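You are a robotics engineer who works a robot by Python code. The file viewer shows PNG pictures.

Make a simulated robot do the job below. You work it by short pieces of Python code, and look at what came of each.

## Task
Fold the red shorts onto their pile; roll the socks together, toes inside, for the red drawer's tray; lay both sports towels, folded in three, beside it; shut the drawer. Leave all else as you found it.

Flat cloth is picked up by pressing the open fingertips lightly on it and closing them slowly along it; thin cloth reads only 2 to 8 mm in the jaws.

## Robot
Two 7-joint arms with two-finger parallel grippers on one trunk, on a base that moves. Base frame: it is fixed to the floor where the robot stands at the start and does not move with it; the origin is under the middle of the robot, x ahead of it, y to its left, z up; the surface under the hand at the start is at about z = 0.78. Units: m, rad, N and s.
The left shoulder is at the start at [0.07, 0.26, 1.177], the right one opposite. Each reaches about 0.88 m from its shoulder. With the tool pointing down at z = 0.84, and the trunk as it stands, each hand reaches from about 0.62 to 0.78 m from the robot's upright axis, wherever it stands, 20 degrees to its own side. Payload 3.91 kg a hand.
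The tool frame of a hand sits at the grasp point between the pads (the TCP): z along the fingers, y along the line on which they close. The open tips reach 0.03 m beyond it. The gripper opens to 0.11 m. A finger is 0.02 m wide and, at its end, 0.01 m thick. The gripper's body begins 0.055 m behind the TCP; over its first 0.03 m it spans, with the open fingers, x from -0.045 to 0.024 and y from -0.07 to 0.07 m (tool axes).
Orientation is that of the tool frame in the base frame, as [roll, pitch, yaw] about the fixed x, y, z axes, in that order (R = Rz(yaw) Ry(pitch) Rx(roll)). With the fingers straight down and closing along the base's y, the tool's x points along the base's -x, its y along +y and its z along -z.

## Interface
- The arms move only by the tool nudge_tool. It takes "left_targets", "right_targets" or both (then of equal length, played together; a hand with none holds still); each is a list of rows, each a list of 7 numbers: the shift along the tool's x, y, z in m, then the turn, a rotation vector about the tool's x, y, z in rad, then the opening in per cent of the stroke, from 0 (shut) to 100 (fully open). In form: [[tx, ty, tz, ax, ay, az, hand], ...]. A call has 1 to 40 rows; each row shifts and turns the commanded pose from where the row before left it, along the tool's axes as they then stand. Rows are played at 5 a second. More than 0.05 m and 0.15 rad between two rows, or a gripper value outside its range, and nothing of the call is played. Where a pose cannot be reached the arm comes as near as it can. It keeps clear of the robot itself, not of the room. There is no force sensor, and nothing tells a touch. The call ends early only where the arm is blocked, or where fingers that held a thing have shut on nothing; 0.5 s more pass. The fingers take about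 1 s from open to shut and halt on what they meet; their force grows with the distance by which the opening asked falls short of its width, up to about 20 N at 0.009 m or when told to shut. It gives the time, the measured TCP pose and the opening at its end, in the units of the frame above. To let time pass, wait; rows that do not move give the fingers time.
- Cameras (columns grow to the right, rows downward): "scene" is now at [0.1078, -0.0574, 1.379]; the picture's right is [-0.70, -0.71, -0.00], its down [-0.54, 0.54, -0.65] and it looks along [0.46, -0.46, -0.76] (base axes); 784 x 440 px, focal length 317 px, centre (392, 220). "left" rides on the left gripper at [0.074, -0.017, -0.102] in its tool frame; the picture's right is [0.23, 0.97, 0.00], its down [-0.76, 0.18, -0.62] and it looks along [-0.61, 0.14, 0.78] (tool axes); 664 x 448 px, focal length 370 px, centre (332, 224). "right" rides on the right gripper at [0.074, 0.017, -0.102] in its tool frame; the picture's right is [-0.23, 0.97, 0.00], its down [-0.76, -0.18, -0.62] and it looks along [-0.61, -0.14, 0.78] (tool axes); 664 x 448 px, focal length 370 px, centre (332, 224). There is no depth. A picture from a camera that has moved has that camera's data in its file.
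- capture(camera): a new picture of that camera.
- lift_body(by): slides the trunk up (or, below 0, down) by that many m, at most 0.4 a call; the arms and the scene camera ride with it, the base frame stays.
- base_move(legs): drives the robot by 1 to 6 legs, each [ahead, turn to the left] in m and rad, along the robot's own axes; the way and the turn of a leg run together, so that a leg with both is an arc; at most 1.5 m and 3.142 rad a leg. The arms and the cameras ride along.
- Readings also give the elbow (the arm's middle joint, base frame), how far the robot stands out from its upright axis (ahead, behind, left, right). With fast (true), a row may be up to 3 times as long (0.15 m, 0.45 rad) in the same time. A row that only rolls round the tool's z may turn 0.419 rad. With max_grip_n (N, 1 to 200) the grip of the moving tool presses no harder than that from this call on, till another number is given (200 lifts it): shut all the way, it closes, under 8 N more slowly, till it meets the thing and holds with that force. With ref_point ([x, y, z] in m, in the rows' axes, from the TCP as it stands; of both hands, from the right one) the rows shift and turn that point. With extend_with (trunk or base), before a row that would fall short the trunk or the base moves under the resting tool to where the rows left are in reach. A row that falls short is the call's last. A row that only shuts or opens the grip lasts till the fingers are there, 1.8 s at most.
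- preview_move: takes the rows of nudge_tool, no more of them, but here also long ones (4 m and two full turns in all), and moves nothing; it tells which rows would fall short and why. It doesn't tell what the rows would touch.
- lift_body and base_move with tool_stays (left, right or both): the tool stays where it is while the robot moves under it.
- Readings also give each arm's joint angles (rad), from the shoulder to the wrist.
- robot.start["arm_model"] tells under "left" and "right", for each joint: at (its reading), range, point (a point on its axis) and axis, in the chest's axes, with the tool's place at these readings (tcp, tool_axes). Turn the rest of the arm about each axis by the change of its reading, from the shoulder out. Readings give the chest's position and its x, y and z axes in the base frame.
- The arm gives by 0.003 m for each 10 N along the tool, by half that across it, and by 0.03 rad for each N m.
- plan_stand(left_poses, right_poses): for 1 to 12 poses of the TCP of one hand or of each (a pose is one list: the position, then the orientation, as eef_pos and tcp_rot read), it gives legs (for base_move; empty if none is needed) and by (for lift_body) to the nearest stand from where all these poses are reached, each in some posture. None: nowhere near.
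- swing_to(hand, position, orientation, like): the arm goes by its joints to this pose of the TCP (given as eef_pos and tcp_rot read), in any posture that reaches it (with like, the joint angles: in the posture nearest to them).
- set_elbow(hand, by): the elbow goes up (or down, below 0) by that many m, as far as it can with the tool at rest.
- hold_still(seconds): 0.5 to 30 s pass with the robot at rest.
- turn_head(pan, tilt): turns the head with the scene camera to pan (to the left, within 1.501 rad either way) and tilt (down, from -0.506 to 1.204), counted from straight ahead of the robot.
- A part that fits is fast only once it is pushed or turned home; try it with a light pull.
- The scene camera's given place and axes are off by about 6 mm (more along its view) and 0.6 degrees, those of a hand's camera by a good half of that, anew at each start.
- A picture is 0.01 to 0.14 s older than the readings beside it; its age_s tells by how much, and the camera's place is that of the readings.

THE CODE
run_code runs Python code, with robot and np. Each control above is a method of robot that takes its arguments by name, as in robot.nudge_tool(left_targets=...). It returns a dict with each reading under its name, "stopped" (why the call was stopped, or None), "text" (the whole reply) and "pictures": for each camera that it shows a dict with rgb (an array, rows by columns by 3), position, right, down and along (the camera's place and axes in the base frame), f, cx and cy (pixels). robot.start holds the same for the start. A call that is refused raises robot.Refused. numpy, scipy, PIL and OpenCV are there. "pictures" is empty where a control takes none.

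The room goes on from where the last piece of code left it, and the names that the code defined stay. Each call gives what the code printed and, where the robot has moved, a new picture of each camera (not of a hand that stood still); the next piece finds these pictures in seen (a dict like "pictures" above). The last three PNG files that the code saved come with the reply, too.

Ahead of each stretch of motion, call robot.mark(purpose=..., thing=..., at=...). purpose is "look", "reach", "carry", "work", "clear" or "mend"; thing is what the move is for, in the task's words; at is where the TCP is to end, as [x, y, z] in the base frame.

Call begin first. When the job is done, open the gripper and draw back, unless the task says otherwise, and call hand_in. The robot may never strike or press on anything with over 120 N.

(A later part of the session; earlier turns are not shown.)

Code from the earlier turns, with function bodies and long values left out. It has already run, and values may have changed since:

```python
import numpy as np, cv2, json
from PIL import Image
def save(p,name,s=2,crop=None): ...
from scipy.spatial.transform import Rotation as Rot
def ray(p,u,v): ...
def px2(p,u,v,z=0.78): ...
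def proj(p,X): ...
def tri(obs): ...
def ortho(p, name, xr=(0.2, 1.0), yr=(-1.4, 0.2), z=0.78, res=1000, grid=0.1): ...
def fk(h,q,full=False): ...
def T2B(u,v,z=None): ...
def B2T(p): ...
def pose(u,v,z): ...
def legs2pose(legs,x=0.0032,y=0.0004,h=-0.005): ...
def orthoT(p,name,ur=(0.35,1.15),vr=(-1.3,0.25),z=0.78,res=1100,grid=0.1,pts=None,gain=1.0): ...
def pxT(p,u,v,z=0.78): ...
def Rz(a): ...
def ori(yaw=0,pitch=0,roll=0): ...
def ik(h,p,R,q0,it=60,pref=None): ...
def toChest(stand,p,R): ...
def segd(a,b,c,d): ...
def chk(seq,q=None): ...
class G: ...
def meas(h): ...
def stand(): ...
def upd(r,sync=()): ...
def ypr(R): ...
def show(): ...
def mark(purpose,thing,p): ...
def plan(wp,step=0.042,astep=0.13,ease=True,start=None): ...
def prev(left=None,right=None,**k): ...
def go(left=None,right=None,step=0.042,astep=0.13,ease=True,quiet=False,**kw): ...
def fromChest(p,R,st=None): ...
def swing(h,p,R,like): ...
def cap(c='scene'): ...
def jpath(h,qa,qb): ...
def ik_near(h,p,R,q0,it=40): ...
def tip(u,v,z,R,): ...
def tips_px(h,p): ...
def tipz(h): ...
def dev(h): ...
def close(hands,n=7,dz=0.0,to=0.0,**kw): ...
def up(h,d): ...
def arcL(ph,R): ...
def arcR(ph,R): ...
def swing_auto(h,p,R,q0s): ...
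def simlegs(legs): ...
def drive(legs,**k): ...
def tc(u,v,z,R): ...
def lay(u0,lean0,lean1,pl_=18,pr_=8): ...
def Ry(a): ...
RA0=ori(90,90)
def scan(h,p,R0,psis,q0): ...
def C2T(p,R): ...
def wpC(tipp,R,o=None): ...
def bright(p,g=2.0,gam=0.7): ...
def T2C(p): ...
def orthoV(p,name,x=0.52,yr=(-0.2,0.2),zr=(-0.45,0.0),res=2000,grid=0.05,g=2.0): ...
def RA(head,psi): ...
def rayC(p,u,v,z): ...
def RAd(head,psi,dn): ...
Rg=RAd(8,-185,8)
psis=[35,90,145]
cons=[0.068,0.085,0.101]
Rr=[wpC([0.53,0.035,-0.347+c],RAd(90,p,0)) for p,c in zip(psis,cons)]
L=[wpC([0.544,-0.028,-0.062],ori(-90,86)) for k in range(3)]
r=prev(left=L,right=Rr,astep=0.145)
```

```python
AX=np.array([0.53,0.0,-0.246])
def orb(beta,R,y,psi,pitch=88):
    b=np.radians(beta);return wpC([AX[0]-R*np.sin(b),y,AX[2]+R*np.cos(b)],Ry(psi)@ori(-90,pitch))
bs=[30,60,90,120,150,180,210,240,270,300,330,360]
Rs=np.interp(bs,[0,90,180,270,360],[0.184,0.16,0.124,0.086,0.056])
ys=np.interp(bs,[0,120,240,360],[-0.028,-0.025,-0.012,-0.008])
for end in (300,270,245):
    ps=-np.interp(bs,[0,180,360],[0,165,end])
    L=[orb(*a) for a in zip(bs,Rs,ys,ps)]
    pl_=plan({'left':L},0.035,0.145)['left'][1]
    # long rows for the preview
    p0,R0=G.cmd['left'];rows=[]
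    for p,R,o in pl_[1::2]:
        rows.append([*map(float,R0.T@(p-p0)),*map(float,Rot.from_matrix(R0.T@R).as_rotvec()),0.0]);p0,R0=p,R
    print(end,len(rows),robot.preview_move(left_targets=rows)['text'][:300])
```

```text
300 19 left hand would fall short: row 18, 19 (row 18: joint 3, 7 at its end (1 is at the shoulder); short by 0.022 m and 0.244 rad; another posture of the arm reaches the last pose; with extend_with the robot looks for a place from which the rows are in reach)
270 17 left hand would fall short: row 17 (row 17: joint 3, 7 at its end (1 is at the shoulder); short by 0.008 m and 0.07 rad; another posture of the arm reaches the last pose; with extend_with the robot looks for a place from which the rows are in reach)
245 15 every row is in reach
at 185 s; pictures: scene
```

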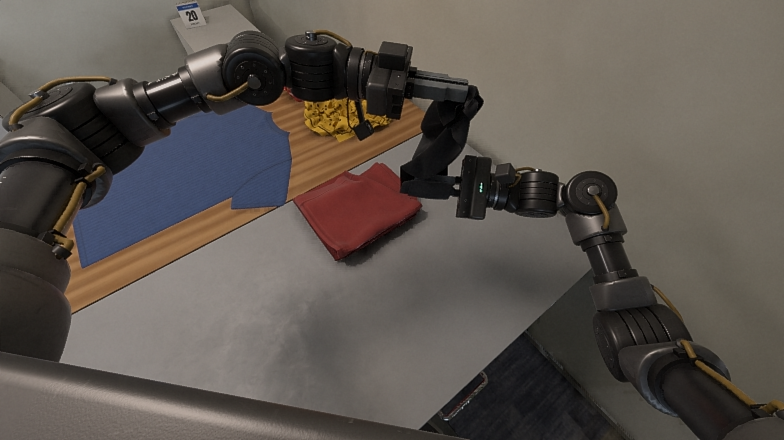

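```python
ps=-np.interp(bs,[0,180,270,360],[0,160,220,252])
L=[orb(*a) for a in zip(bs,Rs,ys,ps)]
r=prev(left=L[:6],step=0.035,astep=0.145)
if 'every row' in r['text']:
    mark('work','socks',L[5][0]);go(left=L[:6],step=0.035,astep=0.145)
    Pa=cap();orthoV(Pa,'a.png',x=0.53,zr=(-0.45,-0.1));save(bright(cap('right'),1.5),'b.png',1.5);save(bright(cap('left'),1.5),'c.png',1.5)
```

```text
21 rows: every row is in reach
t 189.3 stand [  0.326  -0.56  -45.251   1.355]
  left [ 0.7079 -0.9288  0.9856] [141.2 -70.1  96.7] open 0.0042 dev [ 0.6 -0.4  1.1] q [ 0.92  0.45 -1.7   1.24  0.22  0.8  -1.77] elb [ 0.86 -0.53  1.14]
  right [ 0.7039 -0.9327  1.1092] [-45.1 -54.9  90. ] open 0.0042 dev [ 0.9  0.6 -0.3] q [ 0.61  0.2  -0.36  1.44 -1.25  0.24  3.01] elb [ 0.31 -1.    1.06]
at 190 s; pictures: scene, left, a.png, b.png, c.png
```

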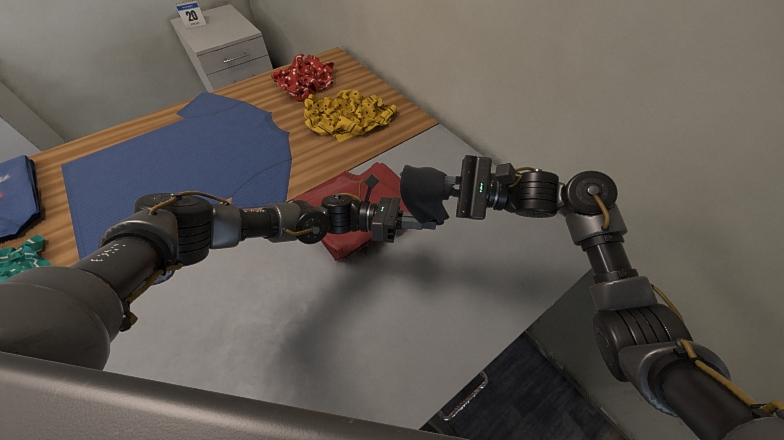

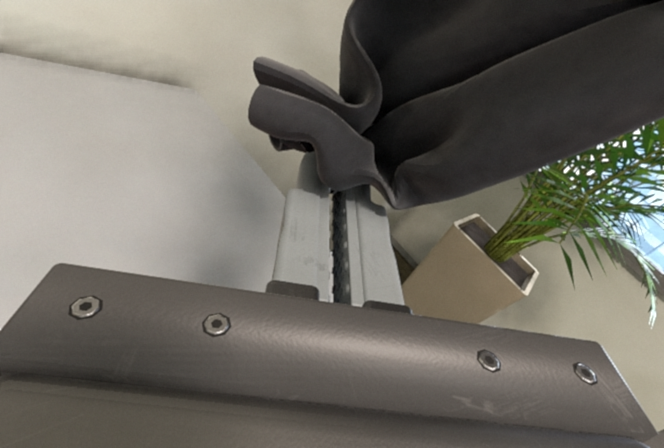

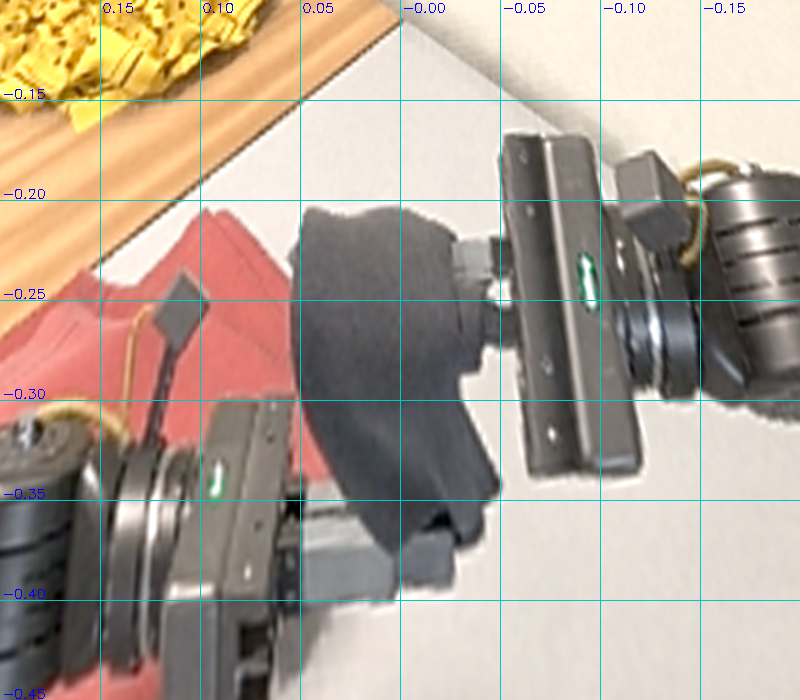

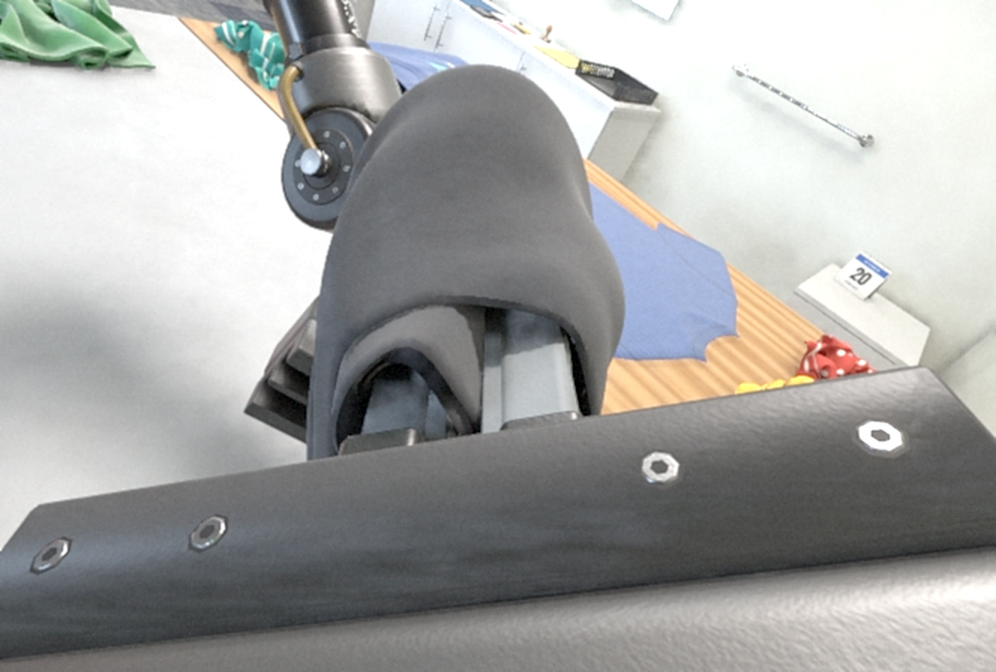

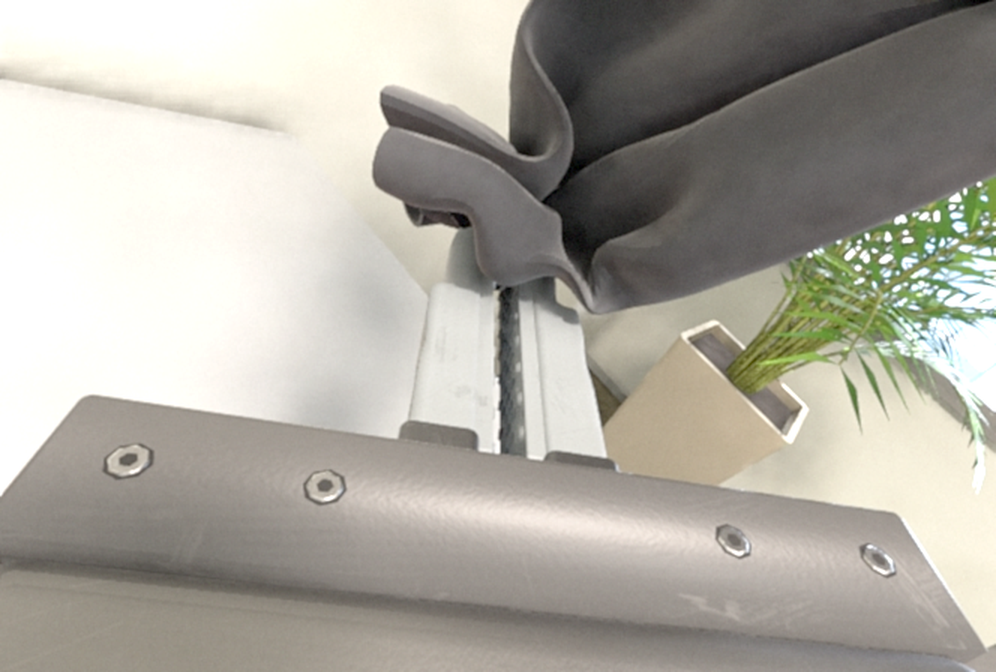

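```python
show()
bs2=[210,240,270,300,330,355];Rs2=[0.108,0.092,0.076,0.061,0.050,0.047];ys2=[-0.014,-0.010,-0.007,-0.005,-0.004,-0.004];ps2=[-183,-204,-222,-236,-246,-252]
L=[orb(*a) for a in zip(bs2,Rs2,ys2,ps2)]
r=prev(left=L,step=0.025,astep=0.12)
if 'every row' in r['text']:
    mark('work','socks',L[-1][0]);go(left=L,step=0.025,astep=0.12)
    Pa=cap();orthoV(Pa,'a.png',x=0.53,zr=(-0.4,-0.1));save(bright(cap('right'),1.5),'b.png',1.5);save(bright(cap('left'),1.5),'c.png',1.5)
```

```text
t 189.3 stand [  0.326  -0.56  -45.251   1.355]
  left [ 0.7079 -0.9288  0.9856] [141.2 -70.1  96.7] open 0.0042 dev [ 0.6 -0.4  1.1] q [ 0.92  0.45 -1.7   1.24  0.22  0.8  -1.77] elb [ 0.86 -0.53  1.14]
  right [ 0.7039 -0.9327  1.1092] [-45.1 -54.9  90. ] open 0.0042 dev [ 0.9  0.6 -0.3] q [ 0.61  0.2  -0.36  1.44 -1.25  0.24  3.01] elb [ 0.31 -1.    1.06]
15 rows: every row is in reach
t 193.3 stand [  0.326  -0.56  -45.251   1.356]
  left [ 0.729  -0.9255  1.1532] [-45.7 -17.1 -89.9] open 0.0036 dev [ 7.5 -3.4 -2.8] q [ 1.46  0.56 -2.16  1.62  0.58  0.53 -2.98] elb [ 0.92 -0.54  1.3 ]
  right [ 0.701  -0.9267  1.1134] [-44.5 -53.8  90.3] open 0.0042 dev [-2.   6.5  3.9] q [ 0.6   0.2  -0.35  1.47 -1.25  0.24  3.01] elb [ 0.31 -1.    1.06]
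at 194 s; pictures: scene, right, left, a.png, b.png, c.png
```

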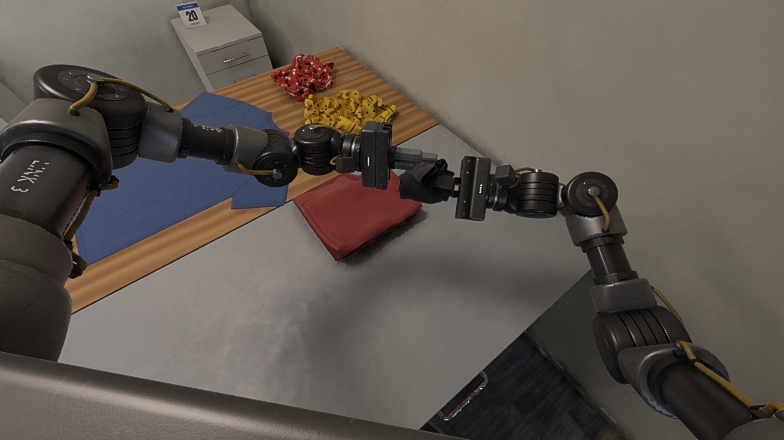

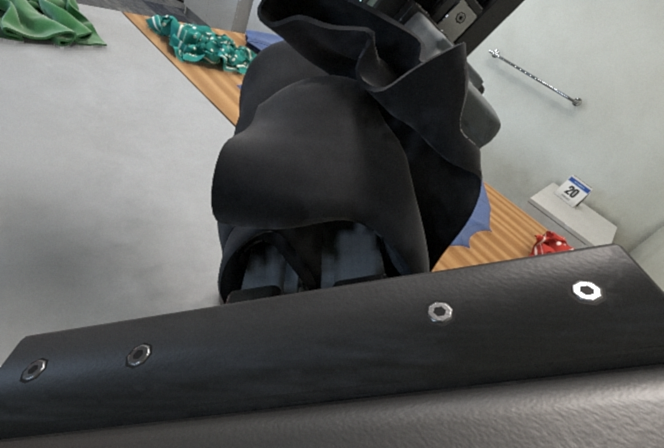

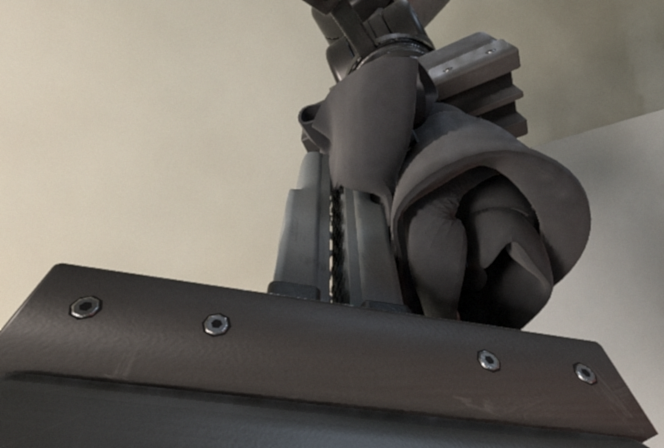

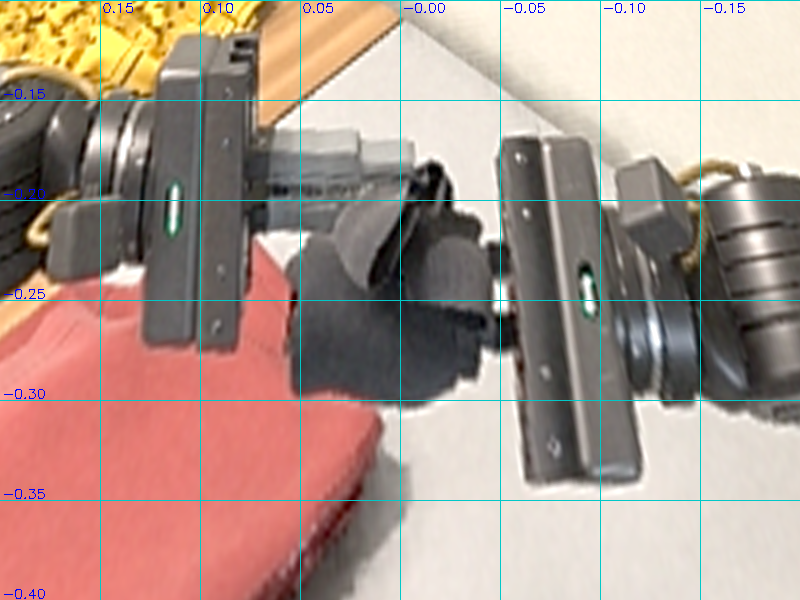

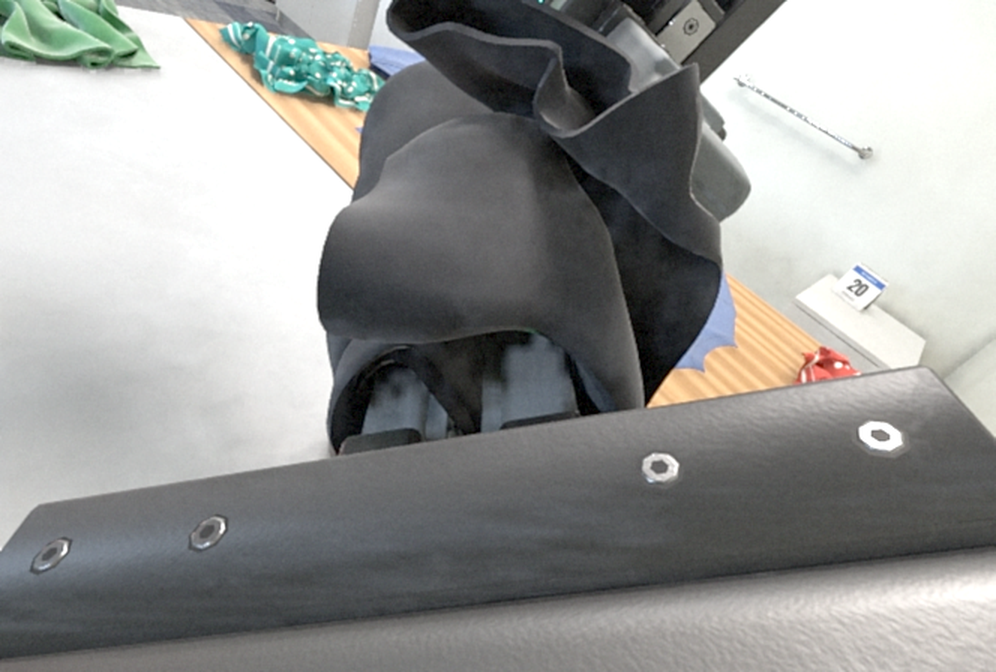

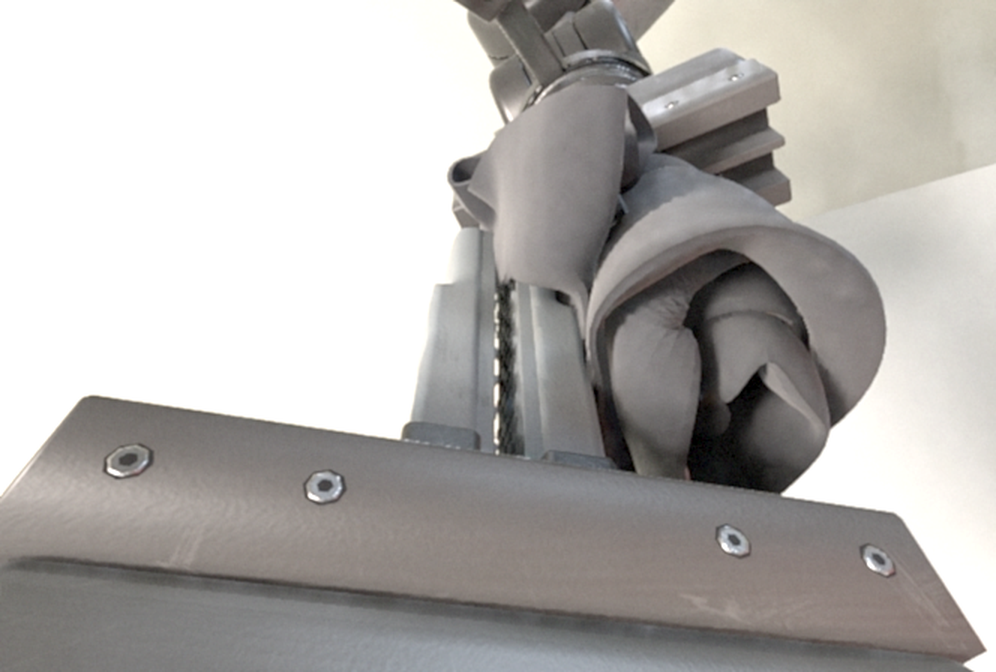

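```python
L=[orb(385,0.048,-0.004,-250)];Rr=[wpC([0.53,0.035,-0.246],RAd(90,100,0))]
r=prev(left=L,right=Rr,step=0.01,astep=0.12)
if 'every row' in r['text']:
    mark('work','socks',L[-1][0]);go(left=L,right=Rr,step=0.01,astep=0.12)
    L=[orb(388,0.054,-0.003,-248)[:2]+(14,),orb(390,0.057,0.015,-248)[:2]+(20,),orb(392,0.058,0.05,-248)[:2]+(20,),orb(392,0.064,0.095,-245)[:2]+(24,)]
    r=prev(left=L,step=0.02)
    if 'every row' in r['text']:
        mark('clear','socks',L[-1][0]);go(left=L,step=0.02)
    Pa=cap();orthoV(Pa,'a.png',x=0.53,zr=(-0.4,-0.1));save(bright(cap('right'),1.5),'b.png',1.5);save(bright(cap('left'),1.5),'c.png',1.5)
```

```text
8 rows: every row is in reach
t 197.8 stand [  0.326  -0.56  -45.251   1.356]
  left [ 0.7116 -0.9087  1.1537] [-45.8 -18.4 -90.7] open 0.0033 dev [ 7.3 -3.9  1.1] q [ 1.46  0.59 -2.18  1.71  0.57  0.48 -3.02] elb [ 0.92 -0.53  1.3 ]
  right [ 0.7002 -0.9263  1.1091] [-44.6  -9.5  90. ] open 0.0042 dev [-2.8  6.9 -0.4] q [ 0.62  0.26 -0.47  1.49 -1.13  0.3   2.28] elb [ 0.3  -1.02  1.07]
7 rows: every row is in reach
t 199.7 stand [  0.326  -0.56  -45.251   1.356]
  left [ 0.7651 -0.825   1.1628] [-47.3 -24.7 -91. ] open 0.0267 dev [ 0.1  0.3 -0.5] q [ 1.51  0.82 -2.24  1.79  0.57  0.66 -2.93] elb [ 0.94 -0.44  1.32]
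  right [ 0.7039 -0.9326  1.1096] [-45.1 -10.1  90. ] open 0.0042 dev [0.9 0.6 0.1] q [ 0.63  0.26 -0.47  1.47 -1.13  0.3   2.28] elb [ 0.3  -1.02  1.07]
at 200 s; pictures: scene, right, left, a.png, b.png, c.png
```

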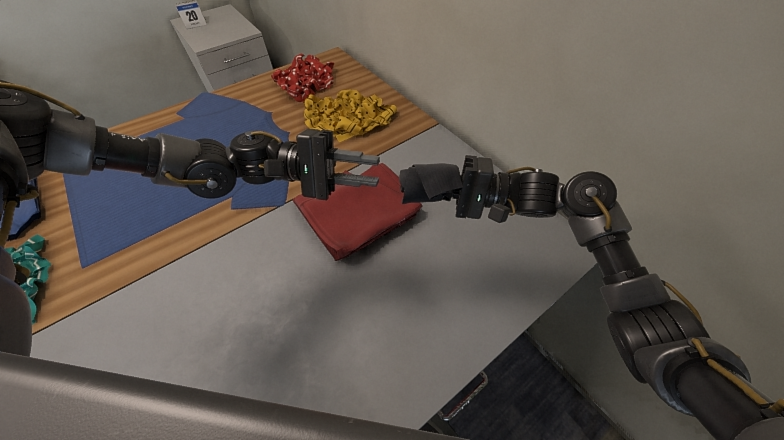

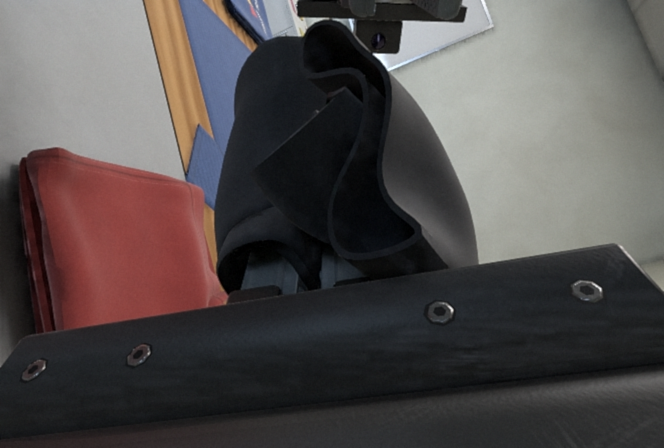

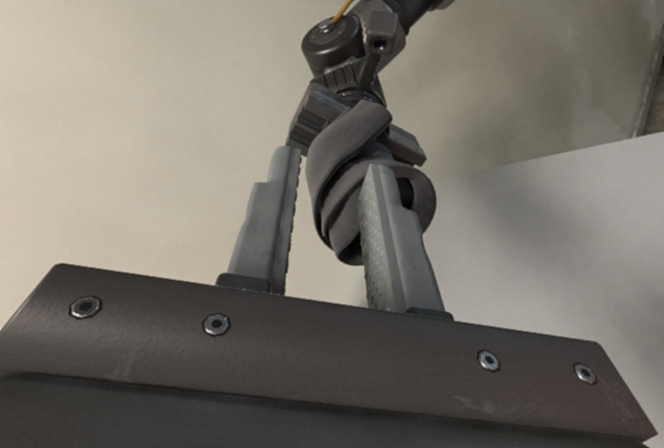

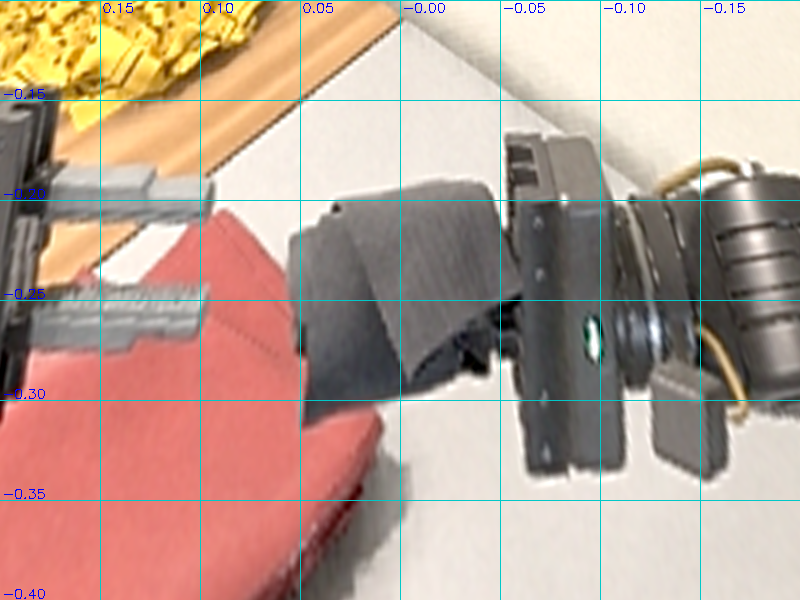

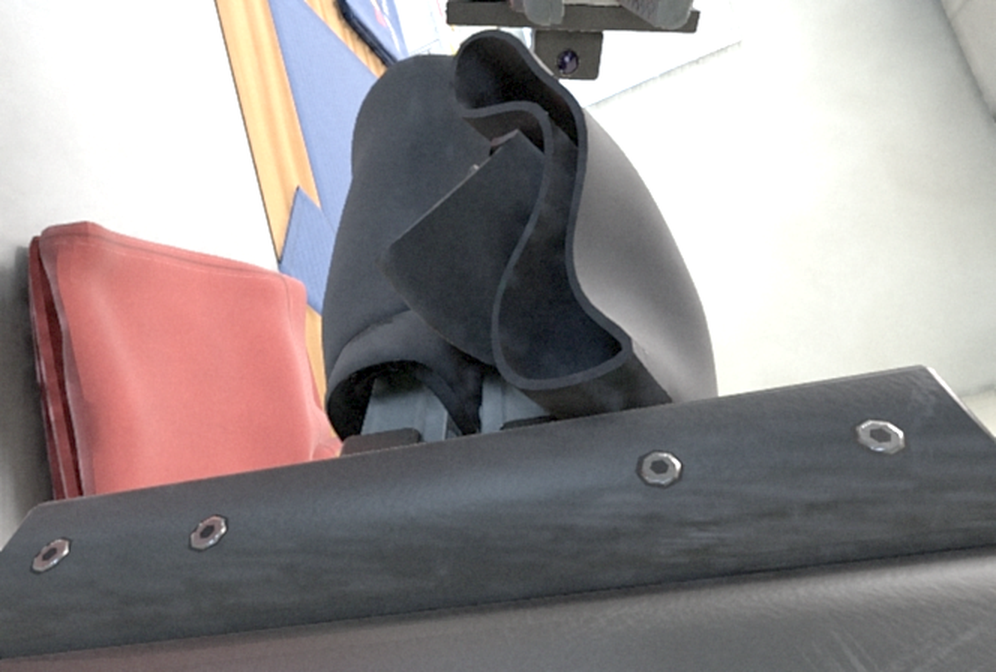

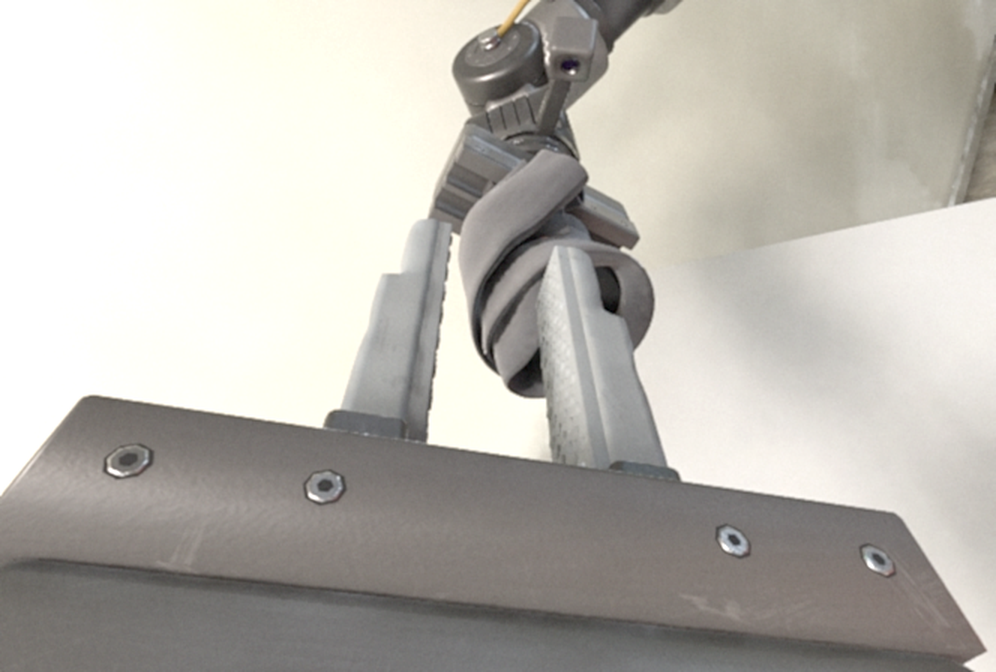

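```python
RBg=ori(90,-25);tcp=np.array([0.523,0.026,-0.332]);zb=RBg[:,2];print(zb)
def wpT(tcp,R,o=None): p,Rt=C2T(np.array(tcp,float),R);return (p,Rt,o)
L=[wpT([0.51,0.105,-0.20],Ry(-205)@ori(-90,122),60),wpT(tcp-zb*0.085,RBg,88),wpT(tcp,RBg,88)]
Rr=[wpC([0.53,0.035,-0.30],RAd(90,88,0)),wpC([0.53,0.035,-0.33],RAd(90,80,0)),wpC([0.53,0.035,-0.33],RAd(90,80,0))]
r=prev(left=L,right=Rr,step=0.028)
if 'every row' in r['text']:
    mark('reach','socks',L[-1][0]);go(left=L,right=Rr,step=0.028)
    Pa=cap();orthoV(Pa,'a.png',x=0.53,zr=(-0.48,-0.15));save(bright(cap('right'),1.5),'b.png',1.5);save(bright(cap('left'),1.5),'c.png',1.5)
```

```text
[-9.38401050e-17 -4.22618262e-01 -9.06307787e-01]
17 rows: every row is in reach
t 206.7 stand [  0.326  -0.56  -45.251   1.356]
  left [ 0.7129 -0.9135  1.0234] [ 44.8 -25.1   0.1] open 0.0975 dev [-0.1 -0.1 -0.1] q [ 1.73  0.22 -2.22  1.68 -0.51  0.14 -1.65] elb [ 0.87 -0.65  1.4 ]
  right [ 0.704  -0.9321  1.0255] [-45.1   9.8  90.1] open 0.0042 dev [1.  1.1 0. ] q [ 0.63  0.27 -0.65  1.23 -1.04  0.47  1.72] elb [ 0.3  -1.02  1.07]
at 207 s; pictures: scene, right, left, a.png, b.png, c.png
```

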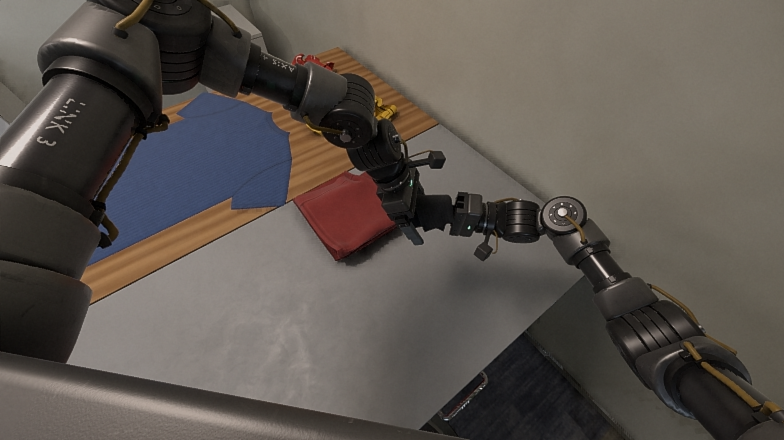

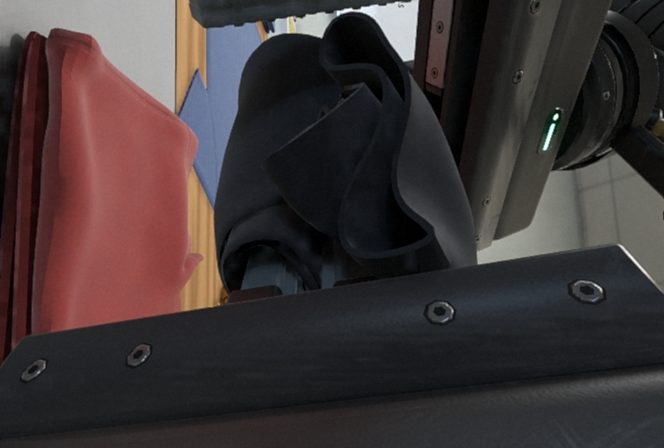

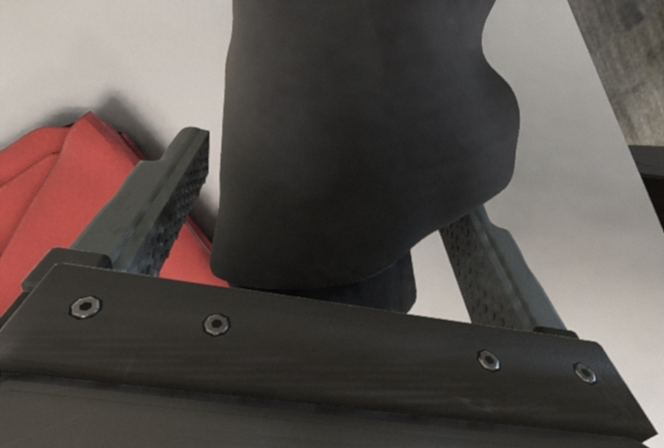

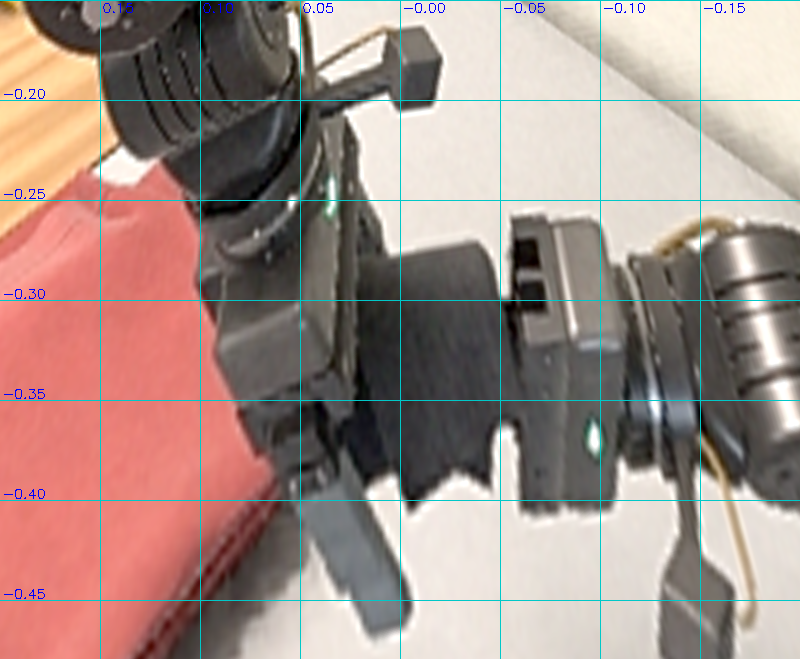

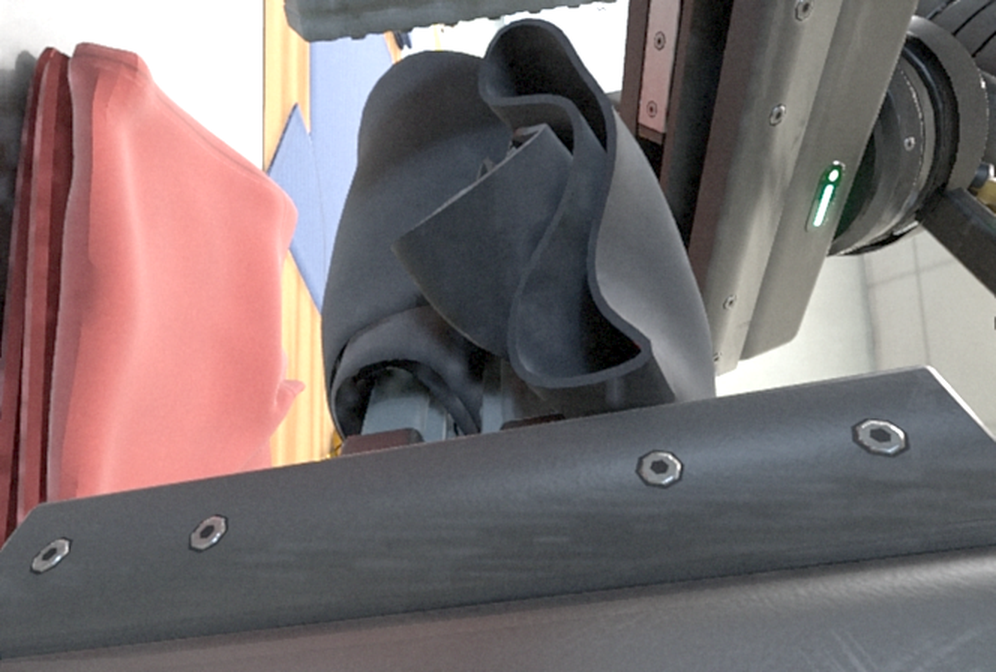

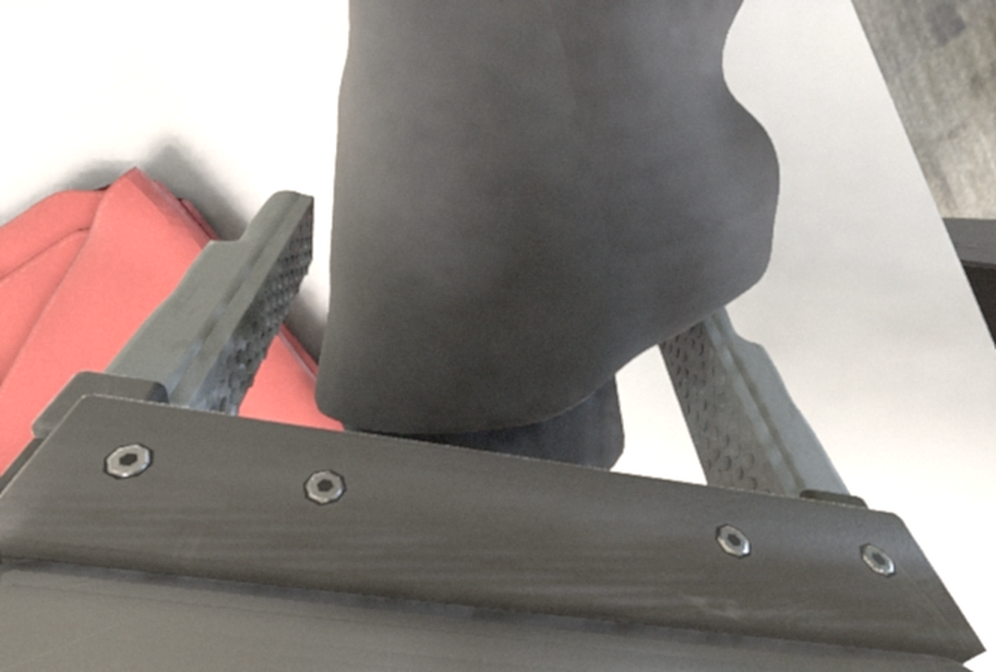

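```python
mark('work','socks',C2T(tcp,RBg)[0])
go(left=[wpT(tcp+[0.005,0,-0.002],RBg,80)],right=[wpC([0.53,0.035,-0.33],RAd(90,55,0))],quiet=True)
close(['left'],n=3,max_grip_n=6)
r=upd(robot.nudge_tool(right_targets=[[0,0,0,0,0,0,11.5]]));G.op['right']=11.5
mark('clear','socks',C2T([0.53,-0.10,-0.33],RA0)[0])
go(right=[wpC([0.53,0.0,-0.33],RAd(90,55,0),11.5)],step=0.009)
Pa=cap();orthoV(Pa,'a.png',x=0.53,zr=(-0.48,-0.15));save(bright(cap('right'),1.5),'b.png',1.5);save(bright(cap('left'),1.5),'c.png',1.5)
```

```text
closed [('left', 0.0495, array([ 1.3, -1.4,  0.4]))]
t 214.1 stand [  0.326  -0.56  -45.251   1.356]
  left [ 0.7166 -0.9172  1.0218] [ 44.7 -25.1   0. ] open 0.0384 dev [ 0.1 -0.2  0.3] q [ 1.72  0.22 -2.22  1.66 -0.51  0.16 -1.66] elb [ 0.86 -0.65  1.4 ]
  right [ 0.6788 -0.9576  1.0262] [-45.  35.  90.] open 0.0099 dev [0.7 0.3 0.7] q [ 0.64  0.37 -0.72  1.27 -0.98  0.56  1.34] elb [ 0.27 -1.04  1.08]
at 214 s; pictures: scene, right, left, a.png, b.png, c.png
```

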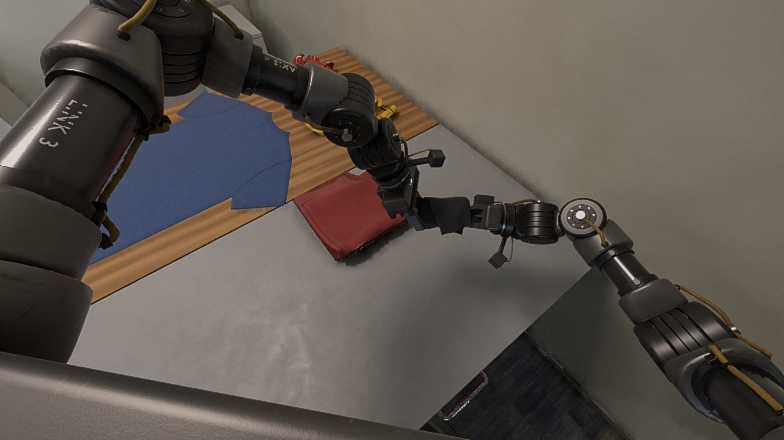

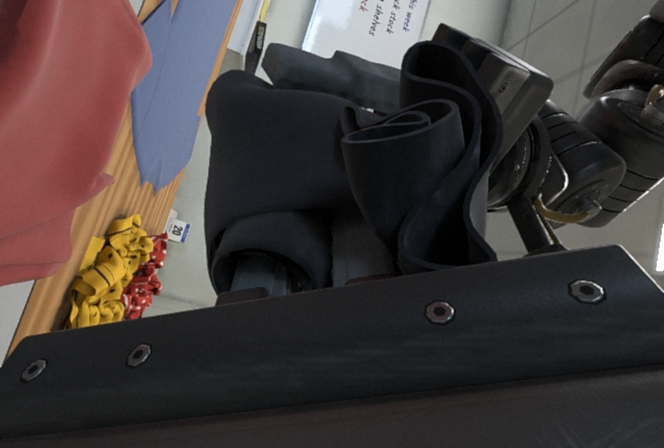

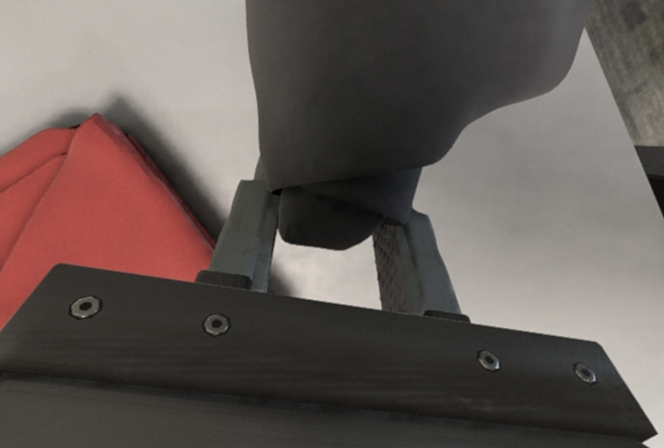

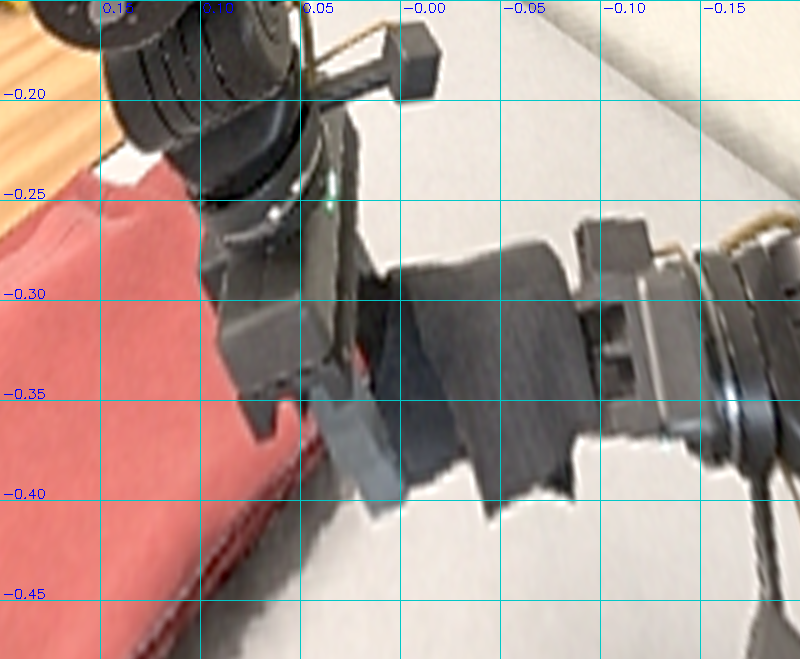

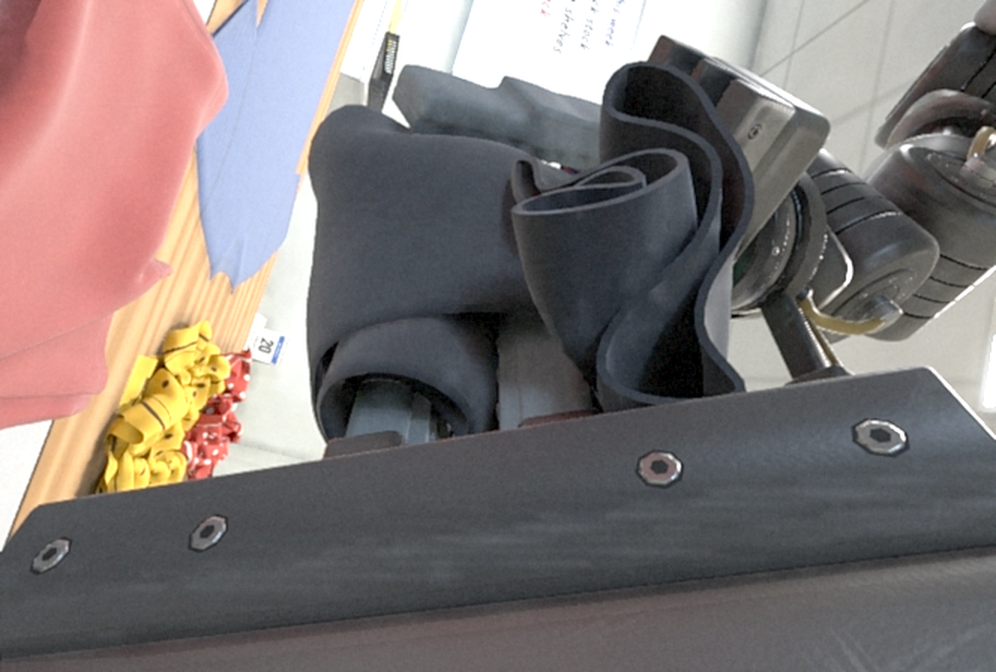

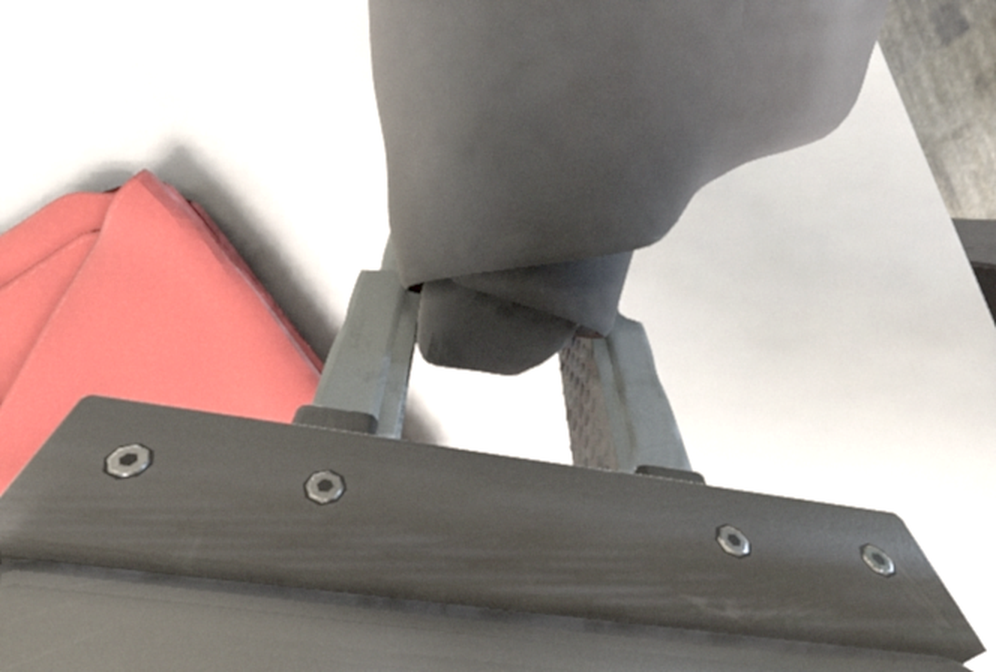

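```python
G.op['left']=35.
mark('mend','socks',C2T(tcp,RBg)[0])
go(left=[wpT(tcp+[0.005,0,-0.003],RBg,62),wpT(tcp+[0.005,0,-0.003],RBg,66)],right=[wpC([0.53,0.0,-0.33],RAd(90,55,0),11.5),wpC([0.53,0.014,-0.33],RAd(90,58,0),7)],step=0.008,quiet=True)
close(['left'],n=2,max_grip_n=20)
A=cap('left');B=cap('right');Image.fromarray(np.hstack([bright(A,1.5),bright(B,1.5)])).save('c.png')
print(G.st['right_opening'])
mark('clear','socks',C2T([0.53,-0.10,-0.33],RA0)[0])
go(right=[wpC([0.53,-0.004,-0.33],RAd(90,50,0),7)],step=0.006)
Pa=cap();orthoV(Pa,'a.png',x=0.53,zr=(-0.48,-0.15));A=cap('left');B=cap('right');Image.fromarray(np.hstack([bright(A,1.5),bright(B,1.5)])).save('b.png')
```

```text
closed [('left', 0.036, array([ 1.1, -1.5, -0.1]))]
0.0057
t 219.5 stand [  0.326  -0.56  -45.251   1.356]
  left [ 0.7166 -0.9176  1.02  ] [ 44.6 -25.1  -0.1] open 0.0078 dev [ 0.1 -0.6 -0.5] q [ 1.72  0.22 -2.22  1.66 -0.51  0.15 -1.67] elb [ 0.86 -0.65  1.39]
  right [ 0.6763 -0.9604  1.0259] [-45.3  39.9  90. ] open 0.0069 dev [1.  0.3 0.4] q [ 0.64  0.38 -0.73  1.28 -0.96  0.57  1.26] elb [ 0.27 -1.04  1.08]
at 220 s; pictures: scene, right, left, c.png, a.png, b.png
```

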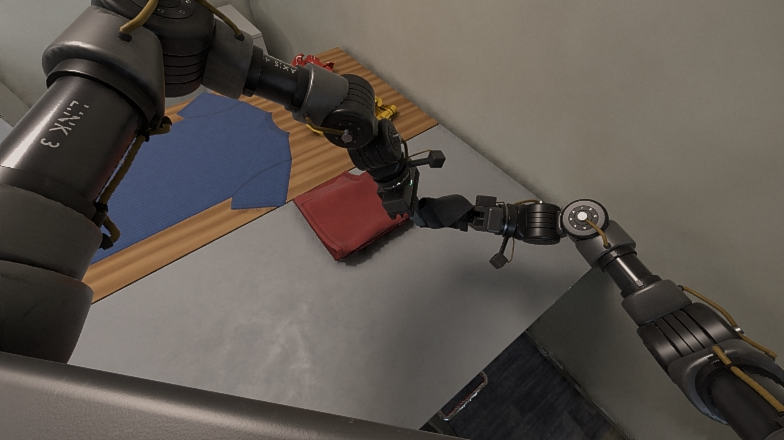

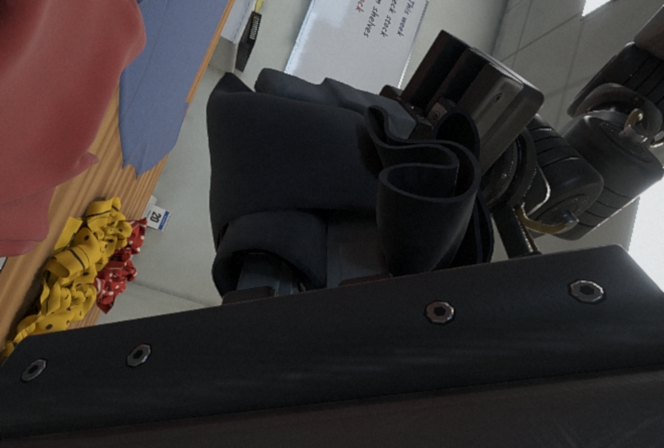

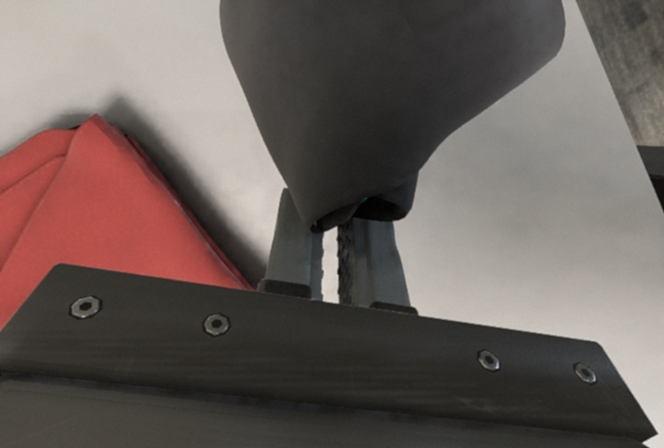

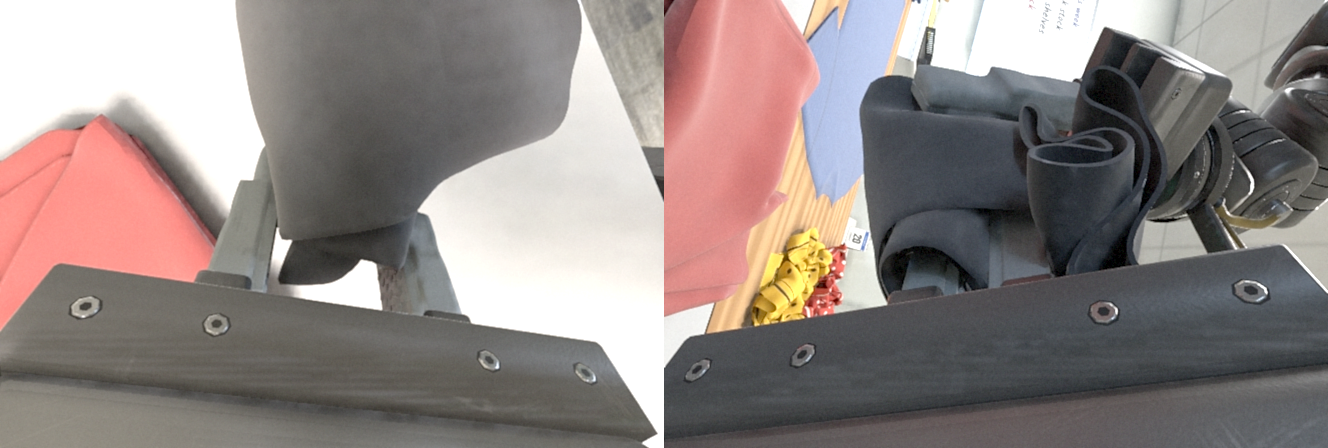

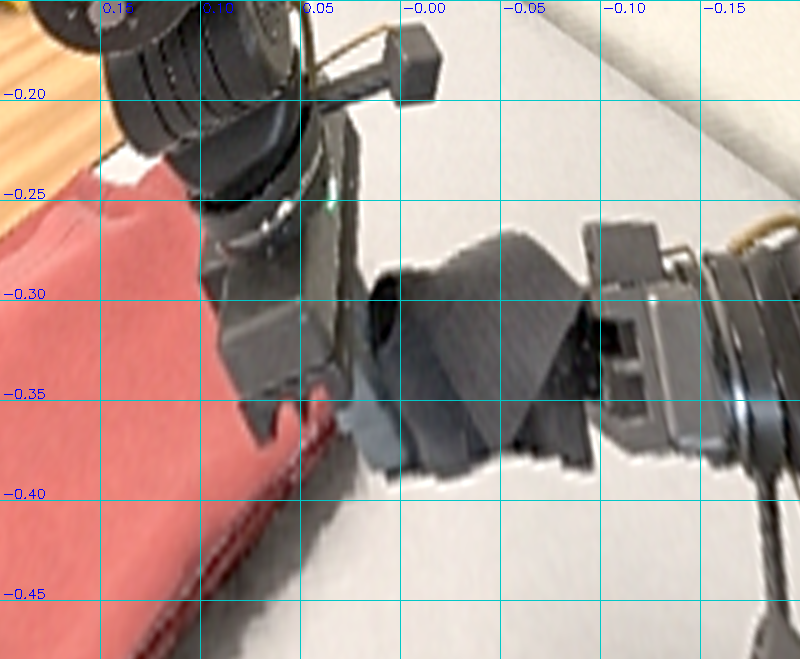

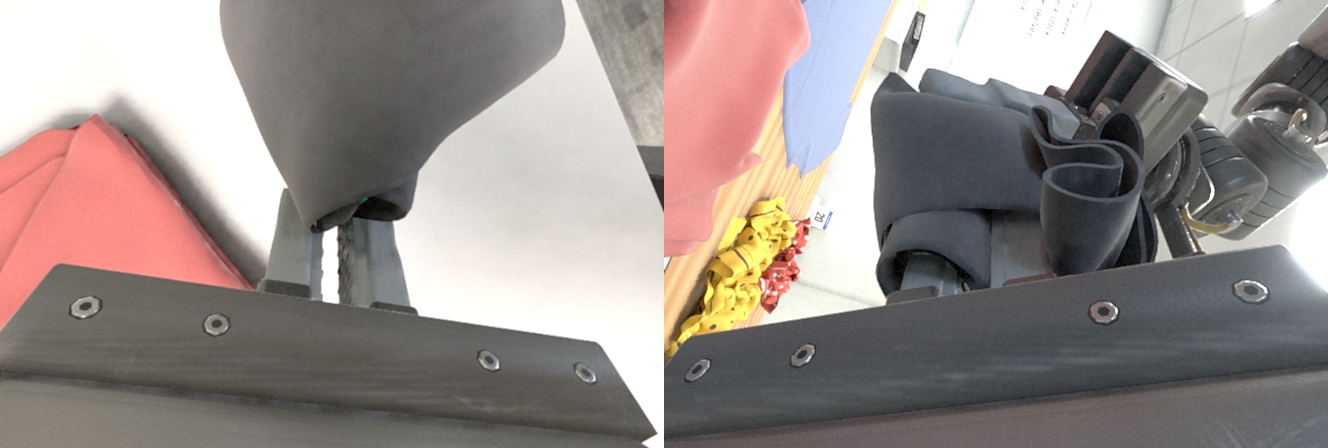

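```python
def pics(n='b.png',g=1.5):
    A=cap('left');B=cap('right');Image.fromarray(np.hstack([bright(A,g),bright(B,g)])).save(n)
mark('work','socks',C2T([0.53,-0.05,-0.33],RA0)[0])
r=upd(robot.nudge_tool(right_targets=[[0,0,0,0,0,0,19.]]));print(G.st['right_opening']);pics('c.png')
r=upd(robot.nudge_tool(right_targets=[[0,0,0,0,0,0,11.2]]));G.op['right']=11.2;print(G.st['right_opening'])
go(right=[wpC([0.53,-0.019,-0.33],RAd(90,50,0),11.2)],step=0.005)
orthoV(cap(),'a.png',x=0.53,zr=(-0.48,-0.15));pics()
```

```text
0.0153
0.0111
t 226.6 stand [  0.326  -0.56  -45.251   1.356]
  left [ 0.7151 -0.9192  1.0207] [ 44.5 -25.4  -0.2] open 0.0066 dev [-1.4 -2.2  0.2] q [ 1.72  0.22 -2.22  1.65 -0.51  0.15 -1.67] elb [ 0.86 -0.65  1.39]
  right [ 0.667  -0.9685  1.0255] [-45.3  39.9  90.2] open 0.0108 dev [2.4 2.7 0. ] q [ 0.64  0.41 -0.73  1.28 -0.97  0.59  1.25] elb [ 0.26 -1.05  1.08]
at 227 s; pictures: scene, right, c.png, a.png, b.png
```

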